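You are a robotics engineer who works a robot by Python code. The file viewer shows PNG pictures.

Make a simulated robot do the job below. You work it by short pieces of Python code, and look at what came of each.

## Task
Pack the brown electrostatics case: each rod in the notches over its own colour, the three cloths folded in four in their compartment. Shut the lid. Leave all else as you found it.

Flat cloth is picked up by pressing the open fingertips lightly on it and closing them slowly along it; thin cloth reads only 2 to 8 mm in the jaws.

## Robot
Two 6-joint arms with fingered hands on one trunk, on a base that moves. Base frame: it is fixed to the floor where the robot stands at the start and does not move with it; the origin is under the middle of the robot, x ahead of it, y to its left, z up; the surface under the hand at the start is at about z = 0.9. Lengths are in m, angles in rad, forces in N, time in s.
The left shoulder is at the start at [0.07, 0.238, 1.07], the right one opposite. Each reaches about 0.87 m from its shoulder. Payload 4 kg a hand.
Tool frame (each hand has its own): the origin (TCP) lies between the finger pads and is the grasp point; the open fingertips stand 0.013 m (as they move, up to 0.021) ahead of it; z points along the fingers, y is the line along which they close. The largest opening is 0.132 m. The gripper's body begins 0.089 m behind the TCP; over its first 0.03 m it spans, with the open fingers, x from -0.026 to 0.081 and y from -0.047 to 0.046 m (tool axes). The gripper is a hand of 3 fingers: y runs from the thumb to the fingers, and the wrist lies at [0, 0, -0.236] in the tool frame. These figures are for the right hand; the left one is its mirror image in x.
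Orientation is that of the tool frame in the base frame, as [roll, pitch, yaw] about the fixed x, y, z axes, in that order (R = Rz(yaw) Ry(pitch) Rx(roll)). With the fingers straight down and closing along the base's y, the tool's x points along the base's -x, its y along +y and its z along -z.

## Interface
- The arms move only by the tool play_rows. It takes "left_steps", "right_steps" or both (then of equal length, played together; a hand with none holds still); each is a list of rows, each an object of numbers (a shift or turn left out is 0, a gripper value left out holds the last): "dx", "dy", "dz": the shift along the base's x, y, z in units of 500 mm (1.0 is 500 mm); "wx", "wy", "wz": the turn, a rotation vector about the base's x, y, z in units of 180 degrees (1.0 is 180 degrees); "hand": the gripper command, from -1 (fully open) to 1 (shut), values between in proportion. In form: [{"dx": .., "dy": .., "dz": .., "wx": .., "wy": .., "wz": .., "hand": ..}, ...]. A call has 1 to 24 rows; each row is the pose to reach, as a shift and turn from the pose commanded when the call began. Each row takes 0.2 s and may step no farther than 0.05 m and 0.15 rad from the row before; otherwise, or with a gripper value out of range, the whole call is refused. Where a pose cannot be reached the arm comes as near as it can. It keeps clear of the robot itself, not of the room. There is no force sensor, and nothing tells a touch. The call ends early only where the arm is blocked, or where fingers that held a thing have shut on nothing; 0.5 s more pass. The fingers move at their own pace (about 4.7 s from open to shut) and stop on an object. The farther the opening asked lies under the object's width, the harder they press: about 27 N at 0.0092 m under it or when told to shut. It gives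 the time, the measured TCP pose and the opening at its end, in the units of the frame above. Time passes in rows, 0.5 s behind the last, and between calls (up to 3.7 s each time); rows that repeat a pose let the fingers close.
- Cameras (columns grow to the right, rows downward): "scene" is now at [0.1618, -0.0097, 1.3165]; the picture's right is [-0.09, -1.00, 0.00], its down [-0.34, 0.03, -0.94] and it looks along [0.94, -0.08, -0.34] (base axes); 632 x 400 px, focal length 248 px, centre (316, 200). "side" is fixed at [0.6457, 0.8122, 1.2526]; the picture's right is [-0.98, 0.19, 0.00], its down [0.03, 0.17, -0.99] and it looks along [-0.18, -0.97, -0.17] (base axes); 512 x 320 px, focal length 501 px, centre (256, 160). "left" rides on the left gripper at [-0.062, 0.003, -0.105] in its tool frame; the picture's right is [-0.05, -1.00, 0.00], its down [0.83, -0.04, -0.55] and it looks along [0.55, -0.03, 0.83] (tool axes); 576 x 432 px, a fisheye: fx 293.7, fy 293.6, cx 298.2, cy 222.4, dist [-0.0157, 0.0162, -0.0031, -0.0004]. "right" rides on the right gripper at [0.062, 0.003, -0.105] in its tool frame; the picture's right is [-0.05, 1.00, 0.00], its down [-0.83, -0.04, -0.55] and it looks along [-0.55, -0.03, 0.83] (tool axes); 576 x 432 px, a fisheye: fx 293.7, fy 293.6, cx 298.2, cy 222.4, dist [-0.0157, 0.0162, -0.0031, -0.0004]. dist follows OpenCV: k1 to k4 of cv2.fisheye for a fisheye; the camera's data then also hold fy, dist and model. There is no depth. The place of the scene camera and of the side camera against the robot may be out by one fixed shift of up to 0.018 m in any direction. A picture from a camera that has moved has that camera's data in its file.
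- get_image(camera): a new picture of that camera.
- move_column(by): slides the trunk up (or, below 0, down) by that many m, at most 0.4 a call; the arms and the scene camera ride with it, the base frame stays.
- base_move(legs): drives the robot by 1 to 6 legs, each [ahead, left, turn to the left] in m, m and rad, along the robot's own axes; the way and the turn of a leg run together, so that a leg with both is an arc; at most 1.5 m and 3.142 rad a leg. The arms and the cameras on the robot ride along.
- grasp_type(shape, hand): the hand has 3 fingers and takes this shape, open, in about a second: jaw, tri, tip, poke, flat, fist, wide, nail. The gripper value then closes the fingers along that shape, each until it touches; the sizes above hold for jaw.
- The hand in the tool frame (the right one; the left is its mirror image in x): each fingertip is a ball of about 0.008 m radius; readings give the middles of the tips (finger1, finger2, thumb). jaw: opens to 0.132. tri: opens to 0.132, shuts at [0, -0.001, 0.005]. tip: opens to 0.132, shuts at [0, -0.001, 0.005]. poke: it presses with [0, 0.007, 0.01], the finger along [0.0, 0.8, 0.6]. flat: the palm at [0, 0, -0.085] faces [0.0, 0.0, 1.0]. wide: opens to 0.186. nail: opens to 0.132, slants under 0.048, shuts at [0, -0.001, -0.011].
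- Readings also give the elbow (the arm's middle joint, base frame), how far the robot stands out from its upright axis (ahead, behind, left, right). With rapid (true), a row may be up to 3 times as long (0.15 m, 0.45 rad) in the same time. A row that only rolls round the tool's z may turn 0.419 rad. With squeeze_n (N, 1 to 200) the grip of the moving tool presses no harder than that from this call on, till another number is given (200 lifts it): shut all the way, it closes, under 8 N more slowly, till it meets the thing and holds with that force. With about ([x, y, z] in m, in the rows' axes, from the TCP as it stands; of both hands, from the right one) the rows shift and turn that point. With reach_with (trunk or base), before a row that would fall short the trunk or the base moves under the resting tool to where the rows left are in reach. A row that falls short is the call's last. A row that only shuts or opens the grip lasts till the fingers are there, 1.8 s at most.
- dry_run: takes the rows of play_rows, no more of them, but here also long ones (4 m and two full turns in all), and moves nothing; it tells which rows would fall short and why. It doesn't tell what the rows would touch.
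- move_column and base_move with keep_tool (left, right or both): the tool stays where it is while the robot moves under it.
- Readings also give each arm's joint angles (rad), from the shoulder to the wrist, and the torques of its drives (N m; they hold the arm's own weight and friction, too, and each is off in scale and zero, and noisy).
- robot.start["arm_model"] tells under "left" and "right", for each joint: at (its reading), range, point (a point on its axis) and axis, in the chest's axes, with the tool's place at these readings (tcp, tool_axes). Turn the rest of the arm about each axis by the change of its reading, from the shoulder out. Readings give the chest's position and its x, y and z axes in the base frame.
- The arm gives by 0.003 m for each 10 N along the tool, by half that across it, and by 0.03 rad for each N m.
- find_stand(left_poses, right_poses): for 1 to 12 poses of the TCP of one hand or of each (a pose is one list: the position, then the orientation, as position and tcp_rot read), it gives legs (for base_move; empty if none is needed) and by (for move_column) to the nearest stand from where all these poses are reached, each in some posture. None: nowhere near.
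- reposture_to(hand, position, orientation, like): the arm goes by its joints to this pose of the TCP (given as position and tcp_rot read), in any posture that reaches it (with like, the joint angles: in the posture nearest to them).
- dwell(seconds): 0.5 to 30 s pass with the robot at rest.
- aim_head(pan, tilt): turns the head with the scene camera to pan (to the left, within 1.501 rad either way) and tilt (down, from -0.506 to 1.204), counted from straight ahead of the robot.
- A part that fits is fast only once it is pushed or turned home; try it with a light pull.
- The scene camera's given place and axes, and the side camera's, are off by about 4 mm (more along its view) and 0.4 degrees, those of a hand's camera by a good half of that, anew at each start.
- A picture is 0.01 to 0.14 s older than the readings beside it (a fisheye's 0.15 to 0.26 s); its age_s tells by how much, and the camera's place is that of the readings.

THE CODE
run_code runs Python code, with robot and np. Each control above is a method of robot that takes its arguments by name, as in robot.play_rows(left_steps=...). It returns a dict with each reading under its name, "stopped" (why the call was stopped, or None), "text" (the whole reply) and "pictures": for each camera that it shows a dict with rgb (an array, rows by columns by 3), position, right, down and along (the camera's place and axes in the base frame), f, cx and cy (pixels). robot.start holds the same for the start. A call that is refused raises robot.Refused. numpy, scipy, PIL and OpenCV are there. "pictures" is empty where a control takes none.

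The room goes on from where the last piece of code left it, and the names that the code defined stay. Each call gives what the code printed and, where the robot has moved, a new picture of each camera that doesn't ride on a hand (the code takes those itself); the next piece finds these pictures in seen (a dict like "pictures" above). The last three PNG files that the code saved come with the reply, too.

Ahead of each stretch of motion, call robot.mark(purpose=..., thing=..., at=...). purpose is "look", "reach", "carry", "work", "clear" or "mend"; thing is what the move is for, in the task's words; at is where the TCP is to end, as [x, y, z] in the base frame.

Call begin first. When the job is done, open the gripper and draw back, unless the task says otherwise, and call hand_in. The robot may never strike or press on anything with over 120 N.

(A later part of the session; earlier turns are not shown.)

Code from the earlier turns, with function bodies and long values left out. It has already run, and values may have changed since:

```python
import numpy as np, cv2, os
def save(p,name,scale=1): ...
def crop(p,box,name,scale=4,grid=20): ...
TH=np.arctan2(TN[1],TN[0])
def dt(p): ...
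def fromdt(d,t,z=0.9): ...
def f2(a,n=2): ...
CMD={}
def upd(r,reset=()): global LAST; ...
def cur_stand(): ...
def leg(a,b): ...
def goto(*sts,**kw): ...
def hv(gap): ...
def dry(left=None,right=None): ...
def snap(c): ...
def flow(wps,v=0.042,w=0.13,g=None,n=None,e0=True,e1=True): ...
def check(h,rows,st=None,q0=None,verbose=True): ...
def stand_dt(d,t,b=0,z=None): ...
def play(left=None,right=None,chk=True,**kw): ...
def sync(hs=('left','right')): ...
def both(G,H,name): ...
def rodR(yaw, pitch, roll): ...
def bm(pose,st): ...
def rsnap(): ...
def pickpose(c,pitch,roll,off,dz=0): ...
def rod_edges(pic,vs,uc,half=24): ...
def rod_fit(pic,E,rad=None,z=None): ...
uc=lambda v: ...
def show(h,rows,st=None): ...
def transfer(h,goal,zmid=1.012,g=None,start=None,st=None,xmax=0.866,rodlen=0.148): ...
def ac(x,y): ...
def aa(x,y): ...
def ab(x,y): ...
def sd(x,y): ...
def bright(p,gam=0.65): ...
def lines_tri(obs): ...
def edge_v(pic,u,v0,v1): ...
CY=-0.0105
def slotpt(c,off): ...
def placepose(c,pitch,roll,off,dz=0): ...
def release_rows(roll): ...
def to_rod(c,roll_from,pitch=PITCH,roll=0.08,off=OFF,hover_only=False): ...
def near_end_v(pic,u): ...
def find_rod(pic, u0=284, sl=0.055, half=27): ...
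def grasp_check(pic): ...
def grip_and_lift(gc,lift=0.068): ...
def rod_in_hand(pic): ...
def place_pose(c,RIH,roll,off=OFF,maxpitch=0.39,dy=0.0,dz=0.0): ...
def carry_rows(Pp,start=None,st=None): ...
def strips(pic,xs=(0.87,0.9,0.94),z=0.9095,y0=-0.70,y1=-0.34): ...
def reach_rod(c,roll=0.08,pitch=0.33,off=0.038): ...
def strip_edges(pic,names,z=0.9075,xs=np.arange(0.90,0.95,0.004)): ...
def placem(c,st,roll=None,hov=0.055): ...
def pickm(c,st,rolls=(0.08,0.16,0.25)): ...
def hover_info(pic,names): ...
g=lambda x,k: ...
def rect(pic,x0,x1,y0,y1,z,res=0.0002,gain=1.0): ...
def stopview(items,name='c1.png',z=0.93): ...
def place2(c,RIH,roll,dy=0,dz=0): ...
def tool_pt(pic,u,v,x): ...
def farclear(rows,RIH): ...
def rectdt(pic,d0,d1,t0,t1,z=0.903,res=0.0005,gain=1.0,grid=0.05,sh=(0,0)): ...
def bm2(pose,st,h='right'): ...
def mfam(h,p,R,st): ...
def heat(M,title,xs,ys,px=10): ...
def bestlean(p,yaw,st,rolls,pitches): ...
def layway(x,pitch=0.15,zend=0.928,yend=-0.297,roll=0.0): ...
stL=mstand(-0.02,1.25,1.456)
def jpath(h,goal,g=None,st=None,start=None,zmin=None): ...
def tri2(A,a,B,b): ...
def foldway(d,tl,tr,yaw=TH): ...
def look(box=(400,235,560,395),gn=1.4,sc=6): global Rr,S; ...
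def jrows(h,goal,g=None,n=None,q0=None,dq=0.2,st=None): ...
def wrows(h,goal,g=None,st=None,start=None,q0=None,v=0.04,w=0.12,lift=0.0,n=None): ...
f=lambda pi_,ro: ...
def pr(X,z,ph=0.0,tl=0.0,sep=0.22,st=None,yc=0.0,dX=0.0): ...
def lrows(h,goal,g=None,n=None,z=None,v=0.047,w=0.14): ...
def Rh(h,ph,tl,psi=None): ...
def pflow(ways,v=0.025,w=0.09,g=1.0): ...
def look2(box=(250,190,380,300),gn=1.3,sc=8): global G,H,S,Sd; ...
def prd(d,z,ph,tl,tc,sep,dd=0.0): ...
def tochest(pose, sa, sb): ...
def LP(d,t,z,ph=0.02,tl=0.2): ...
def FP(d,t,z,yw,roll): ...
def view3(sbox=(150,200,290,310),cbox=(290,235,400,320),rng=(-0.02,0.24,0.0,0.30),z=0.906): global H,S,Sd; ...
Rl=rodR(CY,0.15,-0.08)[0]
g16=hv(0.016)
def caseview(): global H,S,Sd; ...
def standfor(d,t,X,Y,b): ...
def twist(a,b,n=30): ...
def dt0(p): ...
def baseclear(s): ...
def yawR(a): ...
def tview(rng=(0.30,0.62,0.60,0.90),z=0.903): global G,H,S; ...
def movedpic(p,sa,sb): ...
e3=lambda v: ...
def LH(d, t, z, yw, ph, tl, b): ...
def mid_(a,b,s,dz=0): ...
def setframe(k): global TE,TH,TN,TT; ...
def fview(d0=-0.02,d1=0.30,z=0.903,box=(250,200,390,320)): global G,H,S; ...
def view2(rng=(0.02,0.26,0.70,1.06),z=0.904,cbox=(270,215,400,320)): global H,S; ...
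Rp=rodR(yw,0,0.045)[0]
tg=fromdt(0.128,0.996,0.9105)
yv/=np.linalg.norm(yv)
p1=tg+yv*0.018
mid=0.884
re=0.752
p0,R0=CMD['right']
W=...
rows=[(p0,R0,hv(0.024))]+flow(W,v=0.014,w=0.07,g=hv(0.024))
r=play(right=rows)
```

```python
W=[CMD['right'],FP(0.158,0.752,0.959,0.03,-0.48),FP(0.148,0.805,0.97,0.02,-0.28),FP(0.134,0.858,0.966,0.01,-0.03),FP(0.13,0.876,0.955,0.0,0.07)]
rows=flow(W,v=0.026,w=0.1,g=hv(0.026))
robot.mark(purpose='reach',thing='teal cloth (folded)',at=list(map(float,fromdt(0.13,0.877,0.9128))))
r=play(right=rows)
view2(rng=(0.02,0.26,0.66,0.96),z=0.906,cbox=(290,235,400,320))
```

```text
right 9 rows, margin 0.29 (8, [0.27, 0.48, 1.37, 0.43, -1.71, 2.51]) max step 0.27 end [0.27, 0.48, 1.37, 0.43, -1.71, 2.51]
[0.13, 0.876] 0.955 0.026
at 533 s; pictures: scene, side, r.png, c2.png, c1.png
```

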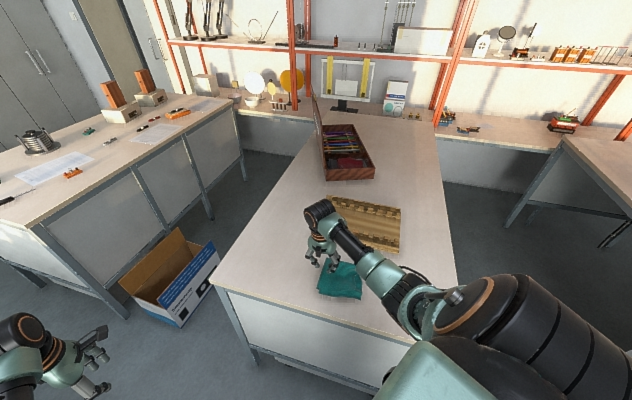

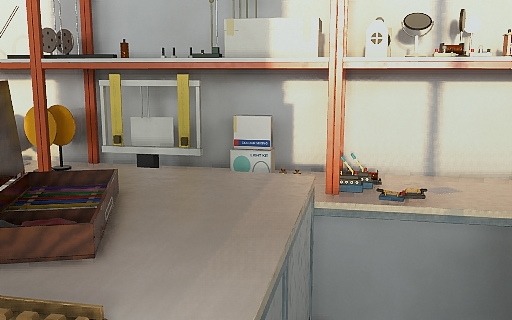

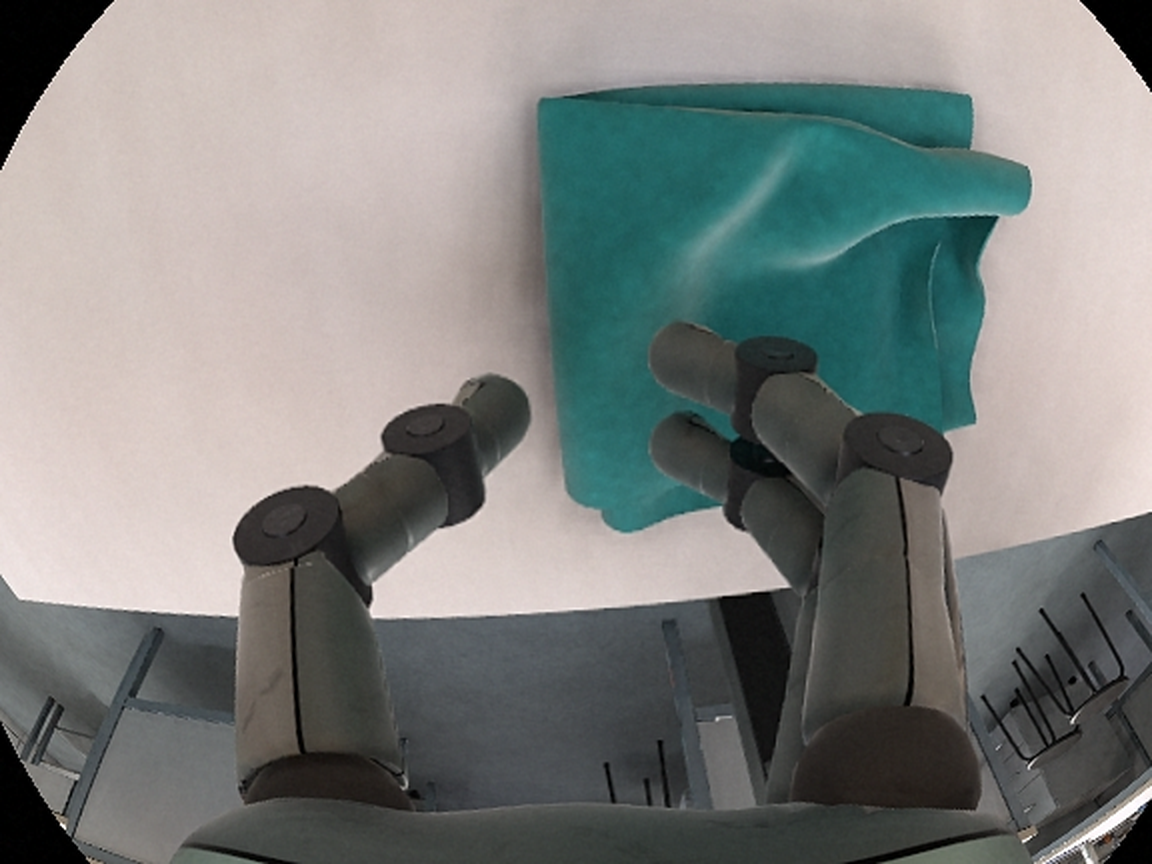

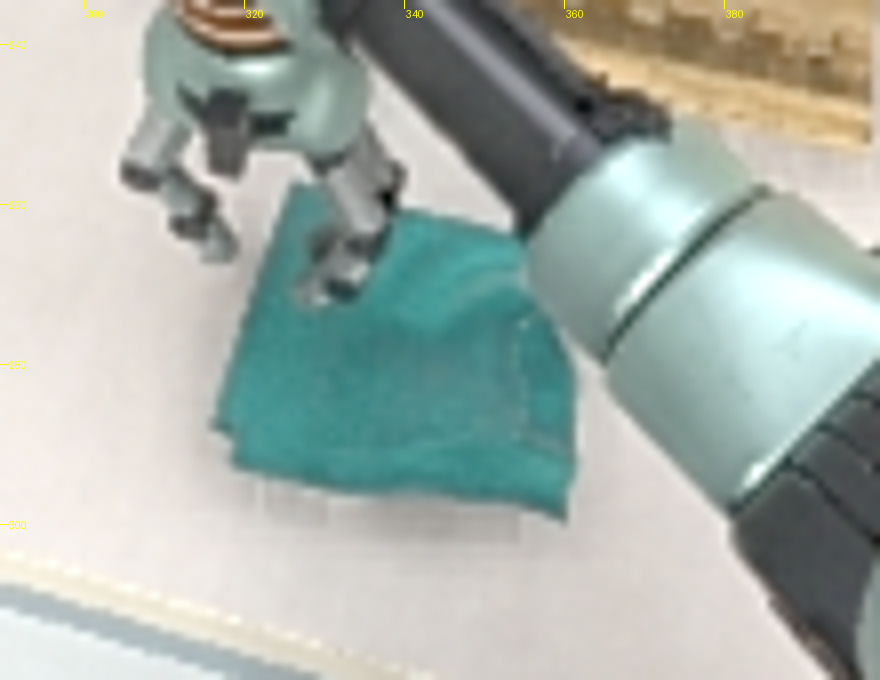

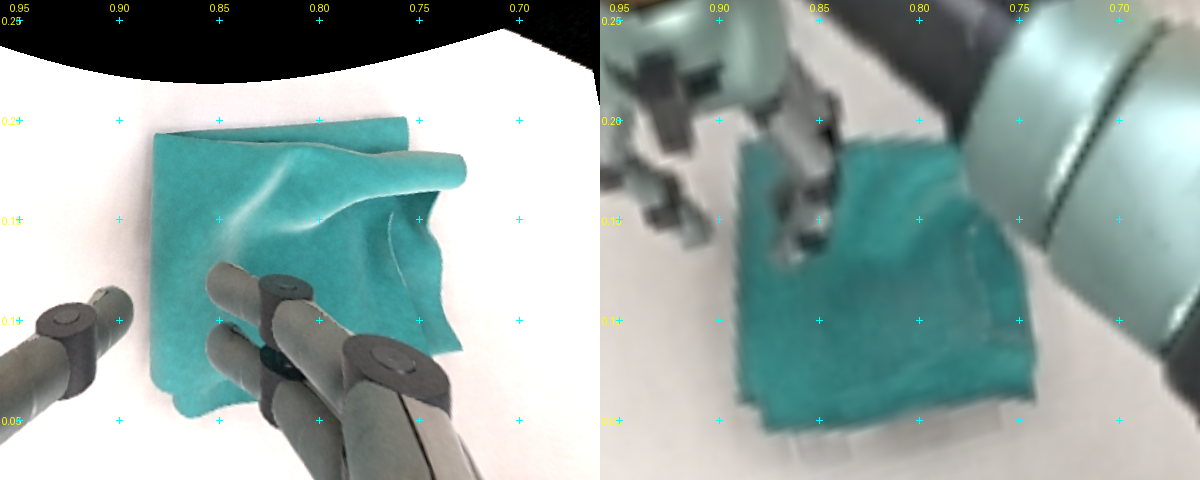

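```python
Rp=rodR(TH+0.0,0,0.075)[0];tg=fromdt(0.131,0.8715,0.9128);g0=0.030
yv=Rp[:,1].copy();yv[2]=0;yv/=np.linalg.norm(yv)
rows=flow([CMD['right'],(tg+[0,0,0.012],Rp)],v=0.018,g=hv(g0),e1=False)+[(tg+[0,0,dz],Rp,hv(g0)) for dz in(0.005,0.0015,0)]
r=play(right=rows,squeeze_n=11);print(r['right_position'],r['right_finger_gap'])
H=rsnap();save(H,'r.png',2)
```

```text
right 6 rows, margin 0.31 (0, [0.26, 0.48, 1.35, 0.42, -1.7, 2.5]) max step 0.04 end [0.26, 0.45, 1.24, 0.39, -1.6, 2.47]
[1.1073, 0.4051, 0.9159] 0.0299
at 534 s; pictures: scene, side, r.png
```

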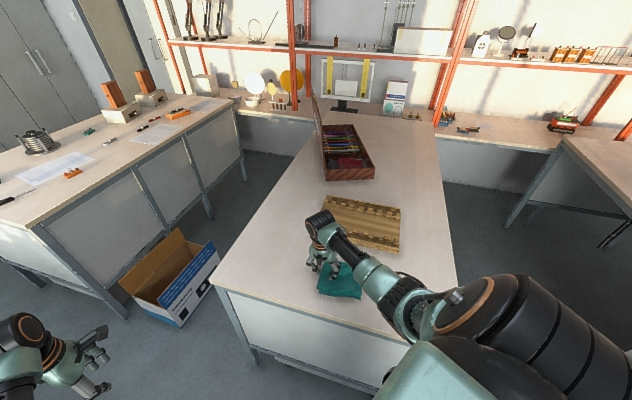

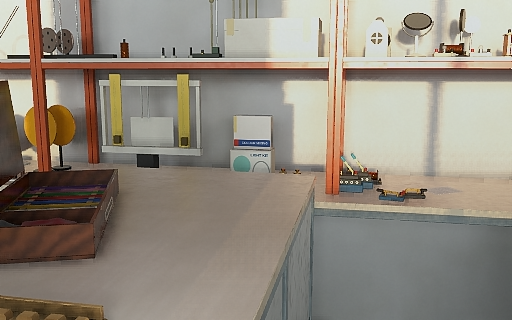

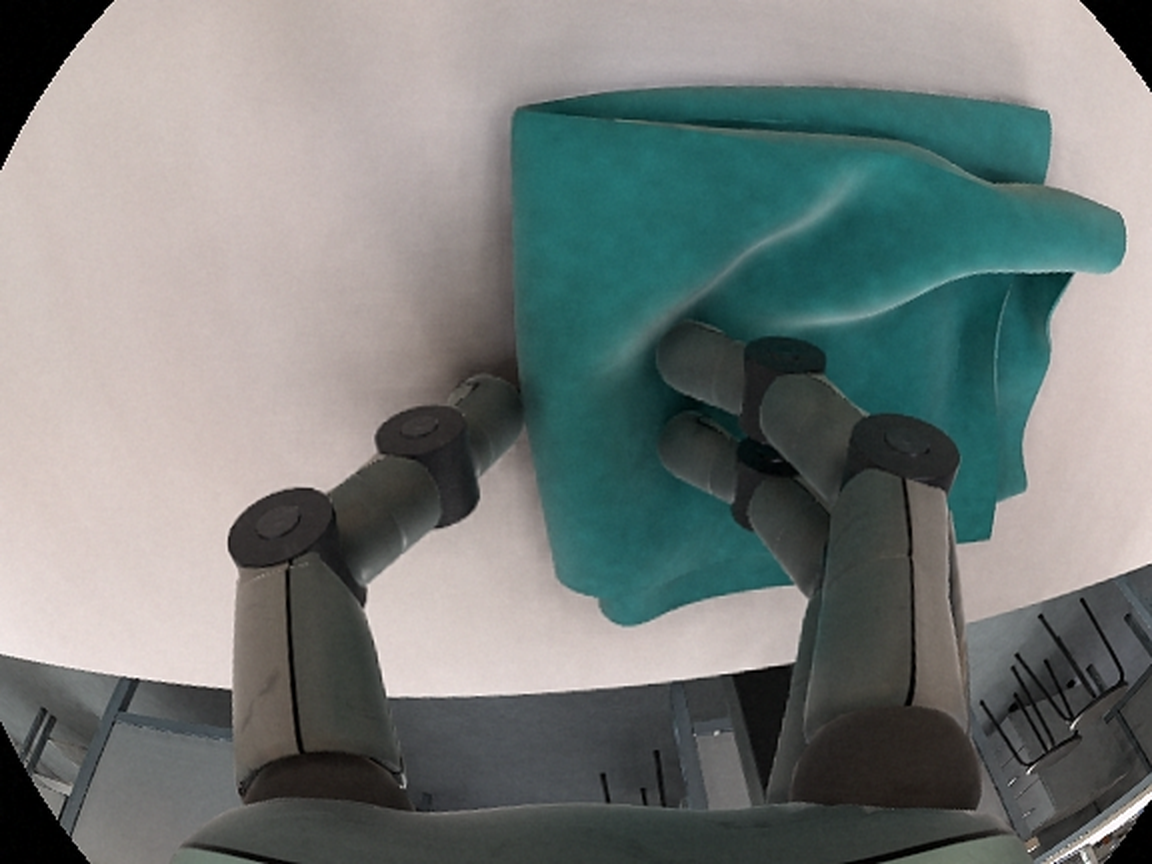

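```python
robot.mark(purpose='carry',thing='teal cloth',at=[0.905,-0.305,0.945])
rows=[(tg+yv*(g0-gp)/2,Rp,hv(gp)) for gp in (0.026,0.022,0.018,0.014,0.010)]+[(tg+yv*0.0125,Rp,1.0),(tg+yv*0.0125,Rp,1.0)]
p1=tg+yv*0.0125
up=[(p1,Rp),(p1+[0,0,0.02],Rp),FP(0.133,0.845,0.99,0.0,0.03),FP(0.137,0.83,1.04,0.0,0.0),FP(0.14,0.83,1.08,0.0,-0.03)]
print([round(bm2(w,cur_stand()),2) for w in up])
r=play(right=rows,squeeze_n=11);print(r['right_position'],r['right_finger_gap'],r['right_fingertips'])
r=play(right=[(p1+[0,0,0.006],Rp,1.0)]+flow([(p1+[0,0,0.006],Rp)]+up[1:],v=0.026,g=1.0),squeeze_n=15);print(r['right_position'],r['right_finger_gap'],r['right_fingertips'])
H=rsnap();G=snap('left');both(G,H,'r.png');S=snap('scene');S_=dict(S);S_['rgb']=g(S['rgb'].astype(float),1.25);crop(S_,(290,200,400,310),'c2.png',8,20)
```

```text
[np.float64(0.41), np.float64(0.36), np.float64(0.28), np.float64(0.26), np.float64(0.25)]
right 7 rows, margin 0.41 (0, [0.26, 0.45, 1.24, 0.39, -1.6, 2.46]) max step 0.01 end [0.23, 0.48, 1.27, 0.42, -1.59, 2.47]
[1.0958, 0.4096, 0.9144] 0.0119 [[0.0118, 0.0095, 0.0034], [-0.0119, 0.0097, 0.0031], [0.0002, -0.0086, 0.0009]]
right 9 rows, margin 0.25 (8, [0.1, 0.93, 1.74, 0.97, -1.75, 2.75]) max step 0.1 end [0.1, 0.93, 1.74, 0.97, -1.75, 2.75]
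[1.0652, 0.4129, 1.081] 0.0077 [[0.0113, 0.0095, 0.0038], [-0.0123, 0.0098, 0.0039], [-0.0007, -0.0085, 0.0013]]
at 540 s; pictures: scene, side, r.png, c2.png
```

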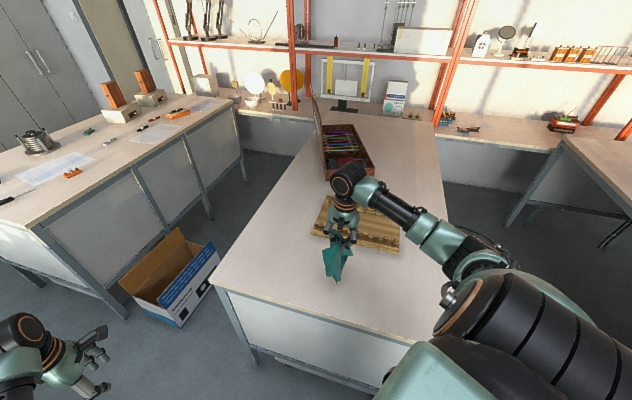

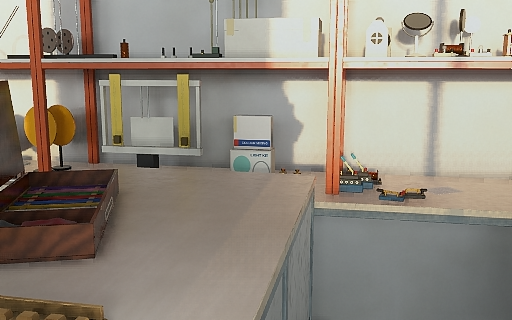

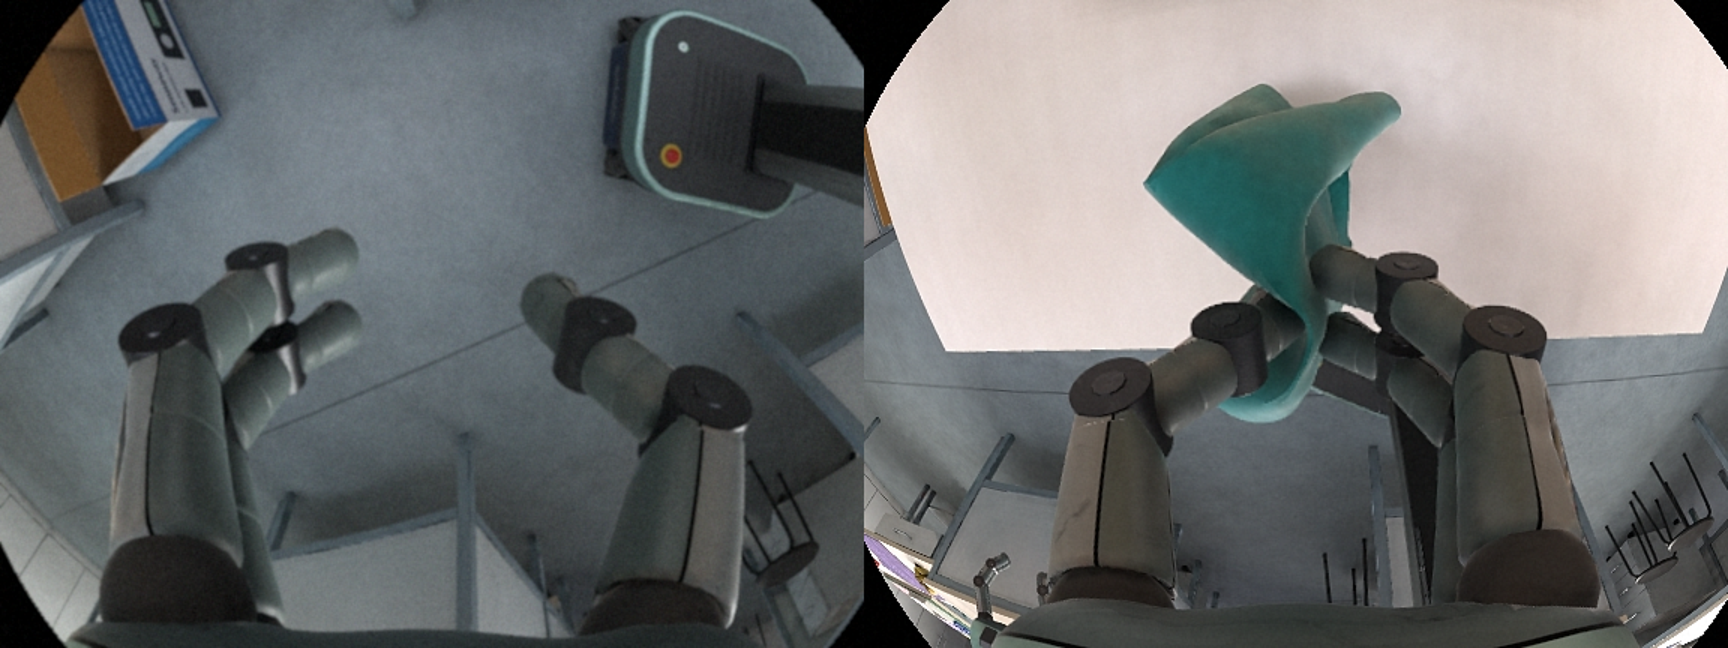

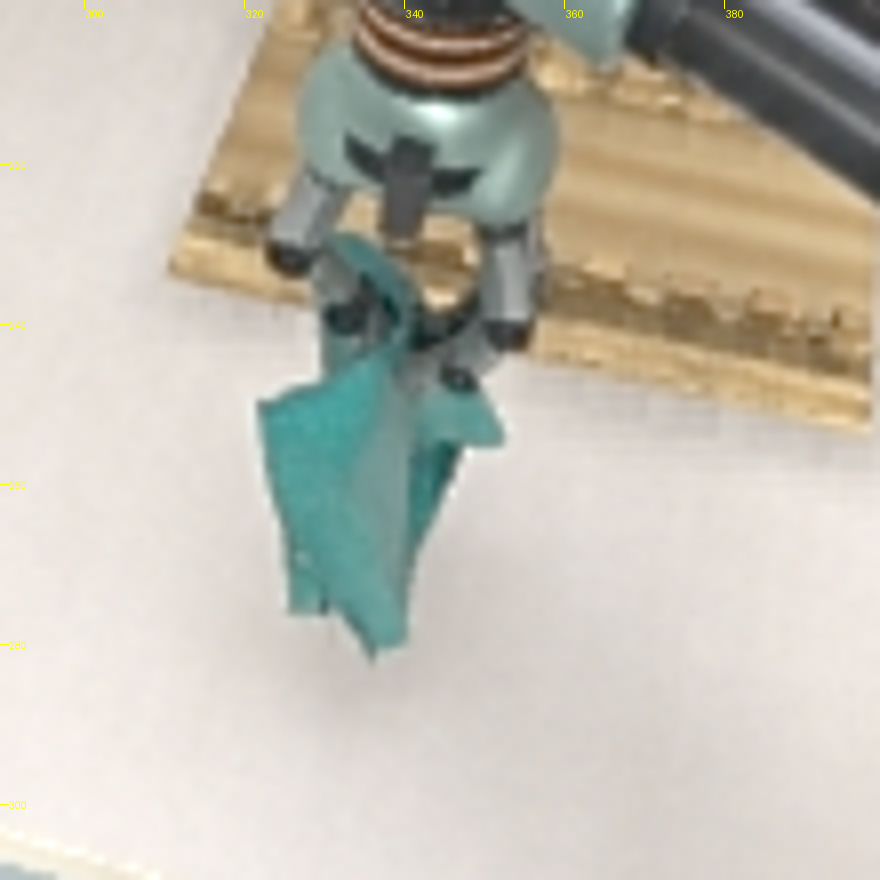

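```python
setframe(0)
st=cur_stand();print(dt(np.array(st[:2])),st[2]-TH)
def evalpath(path):
    for a,b in zip(path[:-1],path[1:]):
        T=twist(a,b,12);cl=[baseclear(s) for s in twist(a,b)];print('leg',f2(leg(a,b)),'table',min(c[0] for c in cl),'rear',min(c[1] for c in cl))
        print(' R',[f2(dt(tochest(CMD['right'],st,s)[0])) for s in T])
        print(' L',[f2(dt(tochest(CMD['left'],st,s)[0])) for s in T[::2]])
        print(' Rxy',[f2(tochest(CMD['right'],st,s)[0][:2]) for s in T[-4:]])
path=[st,stand_dt(-0.33,1.12,0.05),stL]
evalpath(path)
```

```text
[0.2687 1.4112] -0.5342998586688854
leg [-0.52, -0.43, 0.58] table 0.063 rear -0.582
 R [[0.4, 0.78], [0.38, 0.78], [0.35, 0.77], [0.32, 0.77], [0.3, 0.76], [0.27, 0.75], [0.25, 0.74], [0.22, 0.73], [0.2, 0.72], [0.17, 0.7], [0.15, 0.69], [0.13, 0.67]]
 L [[0.85, 1.25], [0.74, 1.28], [0.63, 1.31], [0.52, 1.32], [0.41, 1.32], [0.3, 1.31]]
 Rxy [[0.85, 0.43], [0.82, 0.43], [0.79, 0.42], [0.77, 0.41]]
leg [-0.69, -0.99, 1.2] table 0.012 rear -0.778
 R [[0.13, 0.67], [0.12, 0.63], [0.12, 0.58], [0.13, 0.54], [0.13, 0.5], [0.15, 0.46], [0.16, 0.42], [0.18, 0.38], [0.21, 0.34], [0.24, 0.31], [0.27, 0.28], [0.3, 0.25]]
 L [[0.24, 1.3], [0.1, 1.23], [-0.03, 1.12], [-0.13, 0.99], [-0.2, 0.84], [-0.24, 0.67]]
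 Rxy [[0.72, 0.08], [0.73, 0.04], [0.75, -0.0], [0.77, -0.04]]
at 540 s; pictures: none, as the robot has not moved
```

```python
path=[st,stand_dt(-0.32,1.12,0.33),stL]
evalpath(path)
ok=all(min(baseclear(s)[0] for s in twist(a,b))>0.008 for a,b in zip(path[:-1],path[1:]))
assert ok
robot.mark(purpose='carry',thing='teal cloth',at=[0.905,-0.305,0.945])
r=goto(*path[1:]);print(r['stopped'],cur_stand(),stL,r['right_finger_gap'],r['right_position'])
r=robot.dwell(seconds=0.5);upd(r,('left','right'));sync()
H=rsnap();save(H,'r.png',2)
Sd=snap('side');S_=dict(Sd);S_['rgb']=g(Sd['rgb'].astype(float),1.3);crop(S_,(20,130,180,280),'c2.png',6,20)
```

```text
leg [-0.57, -0.36, 0.86] table 0.081 rear -0.602
 R [[0.4, 0.78], [0.39, 0.79], [0.38, 0.8], [0.37, 0.81], [0.35, 0.81], [0.34, 0.82], [0.32, 0.82], [0.31, 0.82], [0.29, 0.82], [0.28, 0.82], [0.26, 0.82], [0.25, 0.82]]
 L [[0.85, 1.25], [0.74, 1.33], [0.63, 1.39], [0.51, 1.43], [0.38, 1.46], [0.25, 1.46]]
 Rxy [[0.97, 0.49], [0.96, 0.5], [0.94, 0.5], [0.93, 0.5]]
leg [-0.8, -0.85, 0.92] table 0.012 rear -0.731
 R [[0.25, 0.82], [0.23, 0.77], [0.22, 0.71], [0.21, 0.66], [0.21, 0.61], [0.21, 0.56], [0.21, 0.5], [0.22, 0.45], [0.24, 0.4], [0.26, 0.35], [0.28, 0.3], [0.3, 0.25]]
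 L [[0.18, 1.46], [0.05, 1.33], [-0.07, 1.19], [-0.15, 1.03], [-0.21, 0.86], [-0.24, 0.68]]
 Rxy [[0.76, 0.12], [0.76, 0.07], [0.76, 0.01], [0.77, -0.04]]
None (0.1268, -0.0577, np.float64(0.8817811264931961), 1.456) (np.float64(0.12971800475408793), np.float64(-0.06510112385567786), np.float64(0.863364427723891), 1.456) 0.0077 [0.7683, -0.0186, 1.0805]
left sync shift [0.0013, 0.0019, 0.0001] 0.0012
right sync shift [-0.0001, -0.0004, -0.0001] 0.0014
at 551 s; pictures: scene, side, r.png, c2.png
```

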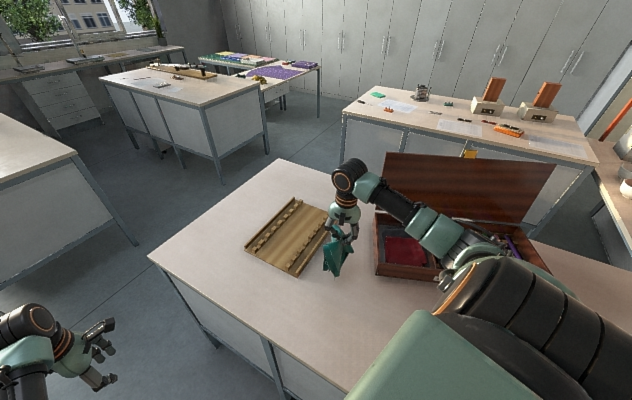

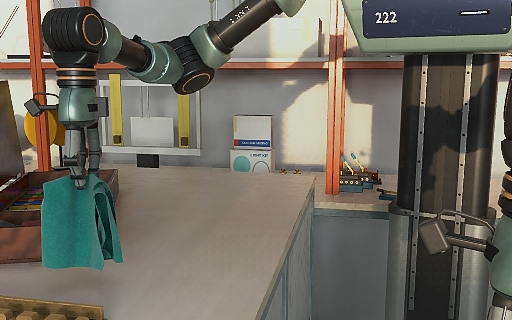

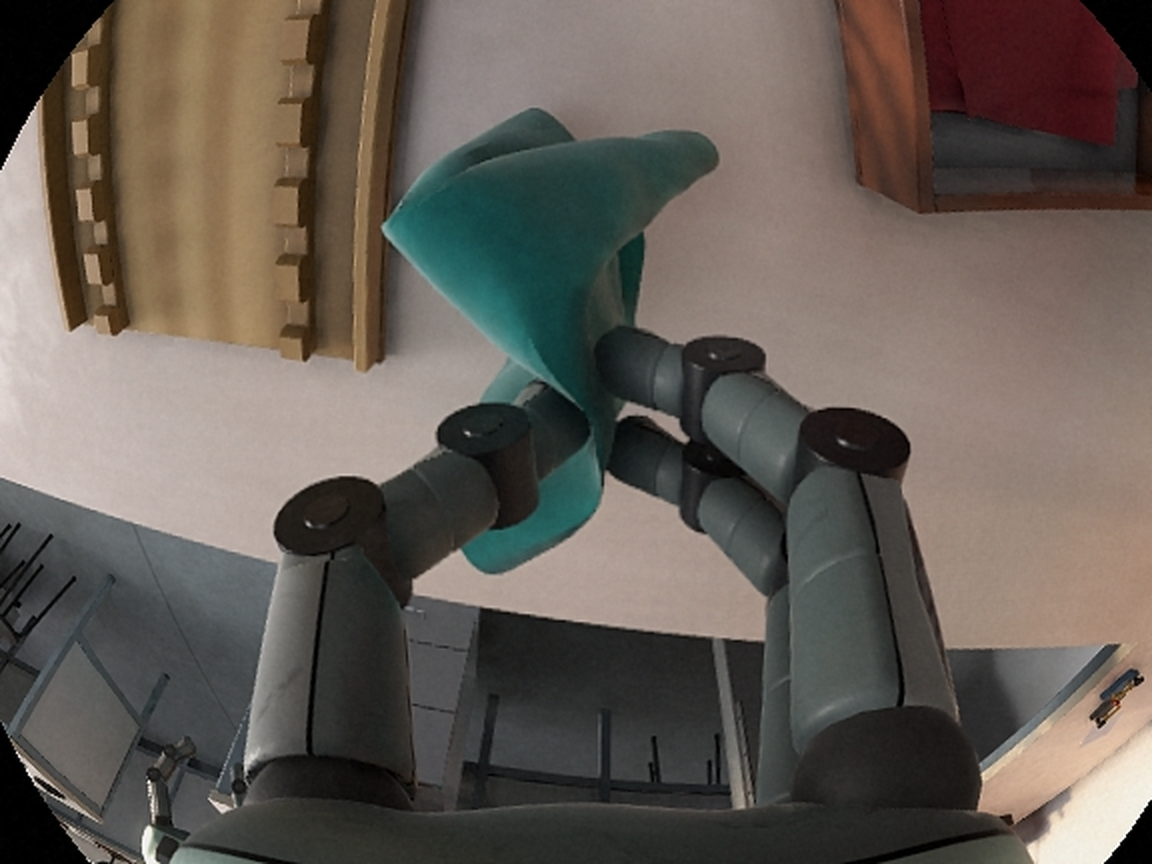

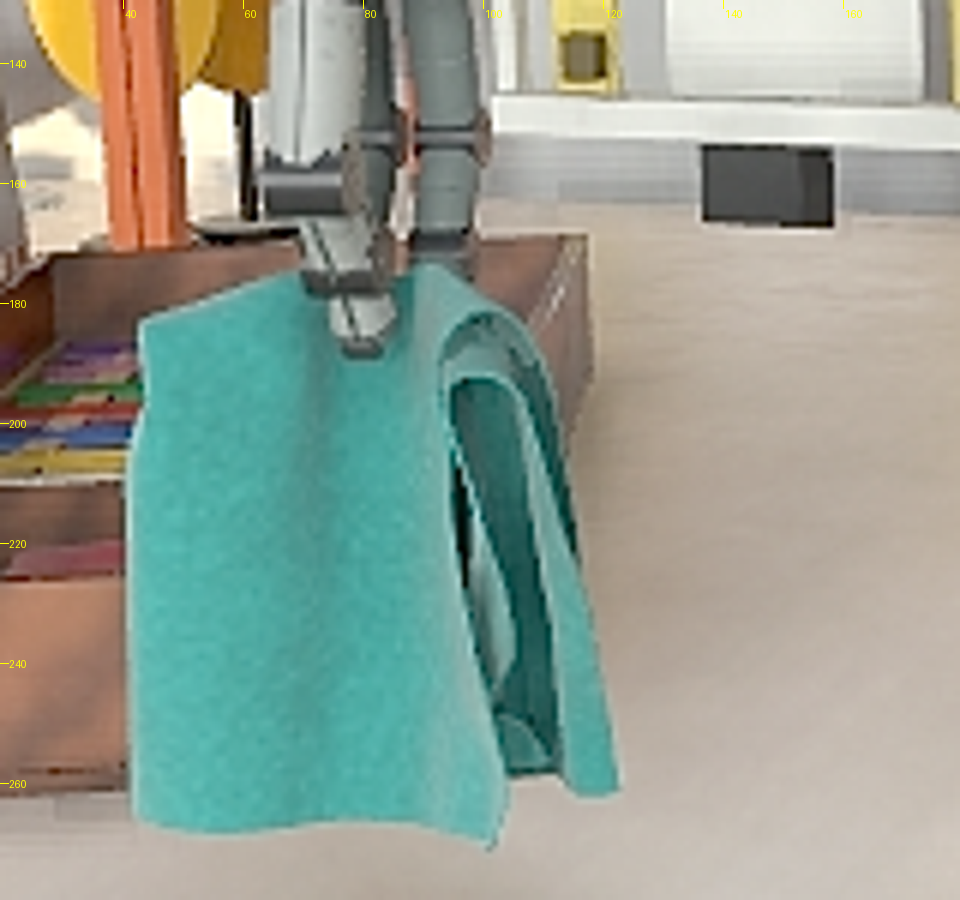

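```python
x=0.912
lw=layway(x)
W=[CMD['right'],(np.array([0.845,-0.045,1.078]),rodR(CY-0.1,0.03,0)[0]),(np.array([x-0.008,-0.086,1.07]),lw[0][1]),lw[1],(np.array([x,-0.21,1.0]),lw[2][1]),(np.array([x,-0.255,0.98]),Rl),(np.array([x,-0.29,0.962]),Rl)]
print([round(bm2(w,cur_stand()),2) for w in W])
rows=flow(W,v=0.026,w=0.1,g=1.0)
r=play(right=rows);print(r['right_position'],r['right_finger_gap'])
caseview()
```

```text
[np.float64(0.25), np.float64(0.25), np.float64(0.34), np.float64(0.53), np.float64(0.44), np.float64(0.4), np.float64(0.43)]
right 17 rows, margin 0.23 (1, [0.19, 0.9, 1.62, 0.9, -1.77, 2.63]) max step 0.14 end [-0.14, 1.14, 0.86, 1.39, -1.02, 1.75]
[0.9122, -0.2899, 0.9621] 0.0066
at 555 s; pictures: scene, side, r.png, c1.png, c2.png
```

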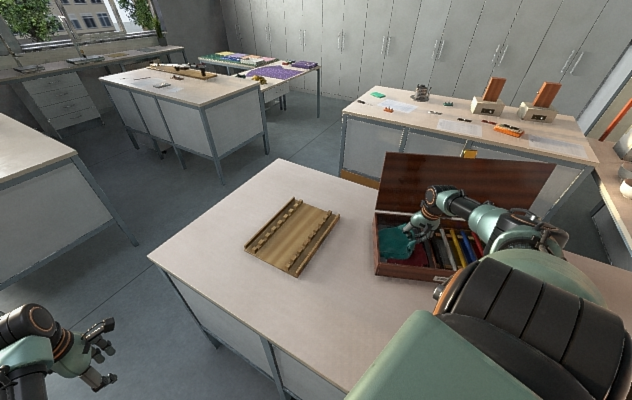

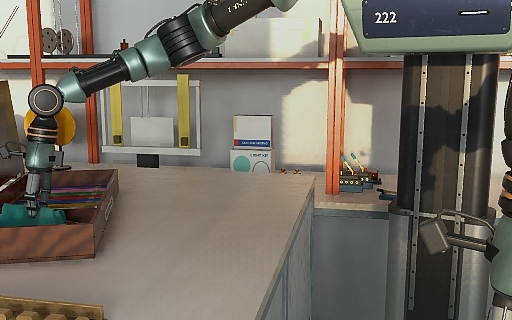

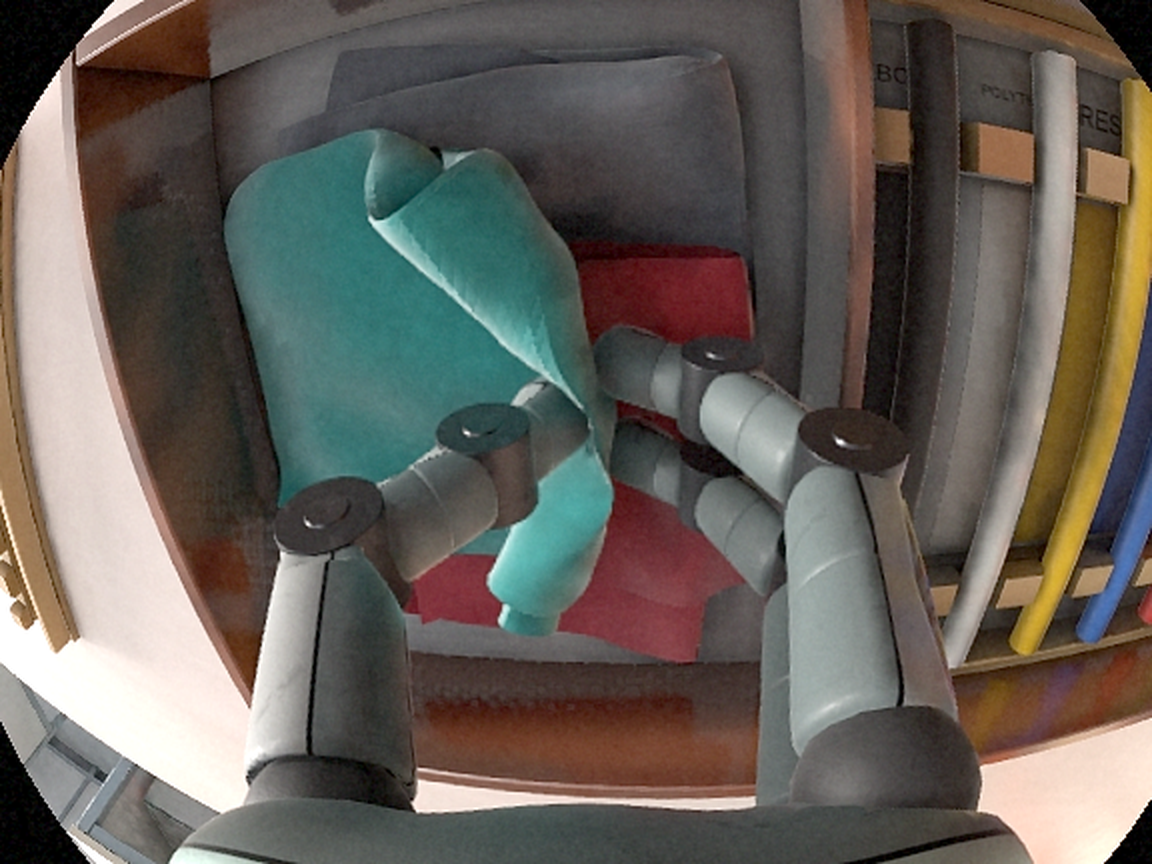

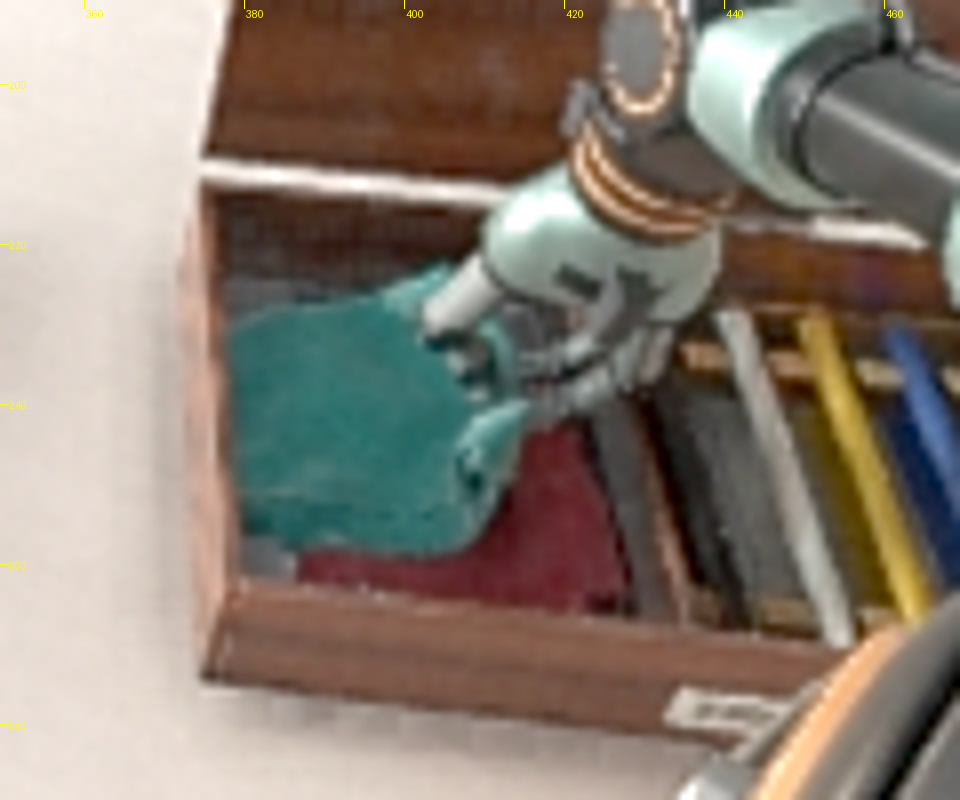

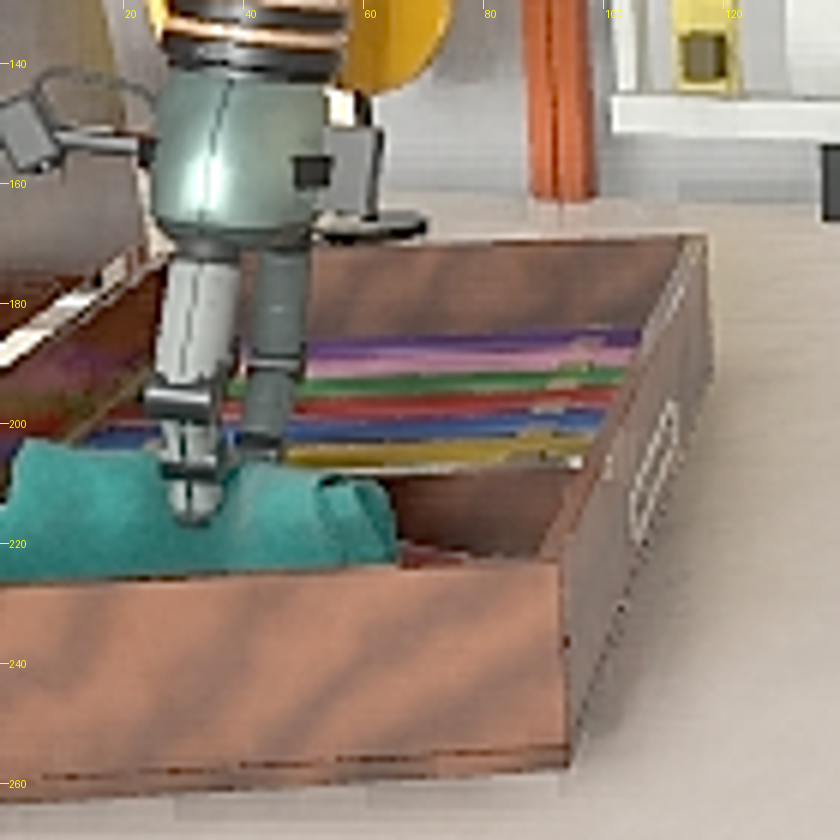

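```python
R2=rodR(CY,0.12,-0.25)[0]
W=[CMD['right'],(np.array([x,-0.305,0.953]),rodR(CY,0.13,-0.18)[0]),(np.array([x,-0.312,0.944]),R2)]
pe=W[-1][0]
rows2=[(pe,R2,g16),(np.array([x,-0.317,0.946]),R2,g16),(np.array([x,-0.324,0.952]),R2,g16),(np.array([x+0.001,-0.329,0.962]),rodR(CY,0.1,-0.2)[0],g16)]
W3=[rows2[-1][:2],(np.array([x+0.003,-0.318,0.985]),rodR(CY,0.07,-0.08)[0]),(np.array([x,-0.27,1.003]),rodR(CY,0.05,0.0)[0]),(np.array([x-0.005,-0.23,1.008]),rodR(CY,0.05,0.0)[0])]
print([round(bm2(w[:2],cur_stand()),2) for w in W+rows2+W3])
rowsA=flow(W,v=0.010,w=0.06,g=1.0);rowsB=rows2+flow(W3,v=0.028,w=0.1,g=g16,e0=False)
check('right',rowsA+rowsB);print(dry(right=rowsA+rowsB)[:150])
```

```text
[np.float64(0.43), np.float64(0.34), np.float64(0.04), np.float64(0.04), np.float64(0.0), np.float64(0.01), np.float64(0.12), np.float64(0.12), np.float64(0.38), np.float64(0.42), np.float64(0.44)]
right 15 rows, margin 0.0 (6, [0.24, 1.05, 0.3, 1.45, -1.12, 1.24]) max step 0.19 end [0.03, 1.13, 1.01, 1.15, -1.32, 1.96]
every row is in reach
right fingertips at the last pose, as now bent (base frame): [[0.919, -0.239, 1.005], [0.895, -0.24, 1.003], [0.907, -0.222, 1.0
at 555 s; pictures: scene, side
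```

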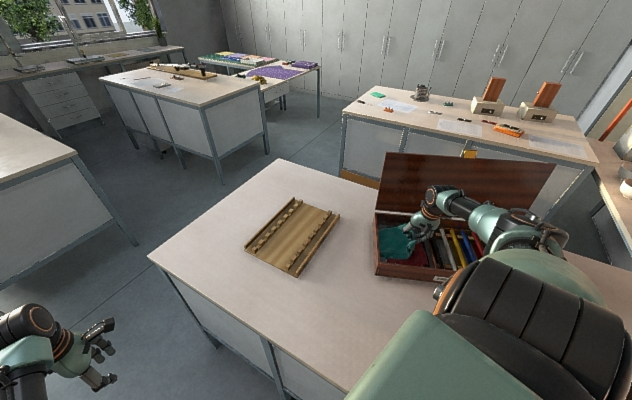

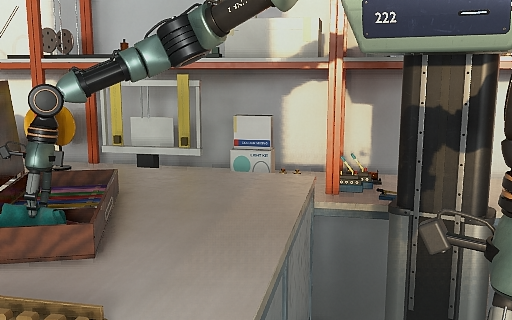

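```python
R2=rodR(CY,0.19,-0.22)[0]
W=[CMD['right'],(np.array([x,-0.304,0.953]),rodR(CY,0.17,-0.16)[0]),(np.array([x,-0.311,0.944]),R2)]
pe=W[-1][0]
rows2=[(pe,R2,g16),(np.array([x,-0.316,0.946]),R2,g16),(np.array([x,-0.323,0.952]),R2,g16),(np.array([x+0.001,-0.328,0.962]),rodR(CY,0.16,-0.18)[0],g16)]
W3=[rows2[-1][:2],(np.array([x+0.003,-0.318,0.987]),rodR(CY,0.09,-0.08)[0]),(np.array([x,-0.27,1.005]),rodR(CY,0.05,0.0)[0]),(np.array([x-0.005,-0.23,1.01]),rodR(CY,0.05,0.0)[0])]
print([round(bm2(w[:2],cur_stand()),2) for w in W+rows2+W3])
rowsA=flow(W,v=0.010,w=0.06,g=1.0);rowsB=rows2+flow(W3,v=0.028,w=0.1,g=g16,e0=False)
assert check('right',rowsA+rowsB) is not None
r=play(right=rowsA)
robot.mark(purpose='clear',thing='teal cloth',at=list(map(float,W3[-1][0])))
r=play(right=rowsB);print(r['right_position'],r['right_finger_gap'])
caseview()
```

```text
[np.float64(0.43), np.float64(0.44), np.float64(0.36), np.float64(0.36), np.float64(0.35), np.float64(0.35), np.float64(0.36), np.float64(0.36), np.float64(0.39), np.float64(0.41), np.float64(0.44)]
right 15 rows, margin 0.35 (6, [-0.12, 1.11, 0.65, 1.65, -0.96, 1.44]) max step 0.13 end [0.02, 1.13, 1.02, 1.16, -1.32, 1.96]
right 5 rows, margin 0.36 (4, [-0.11, 1.1, 0.66, 1.63, -0.96, 1.46]) max step 0.08 end [-0.11, 1.1, 0.66, 1.63, -0.96, 1.46]
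right 10 rows, margin 0.35 (1, [-0.12, 1.11, 0.65, 1.65, -0.96, 1.44]) max step 0.13 end [0.02, 1.13, 1.02, 1.16, -1.32, 1.96]
[0.9072, -0.2298, 1.0109] 0.0172
at 560 s; pictures: scene, side, r.png, c1.png, c2.png
```

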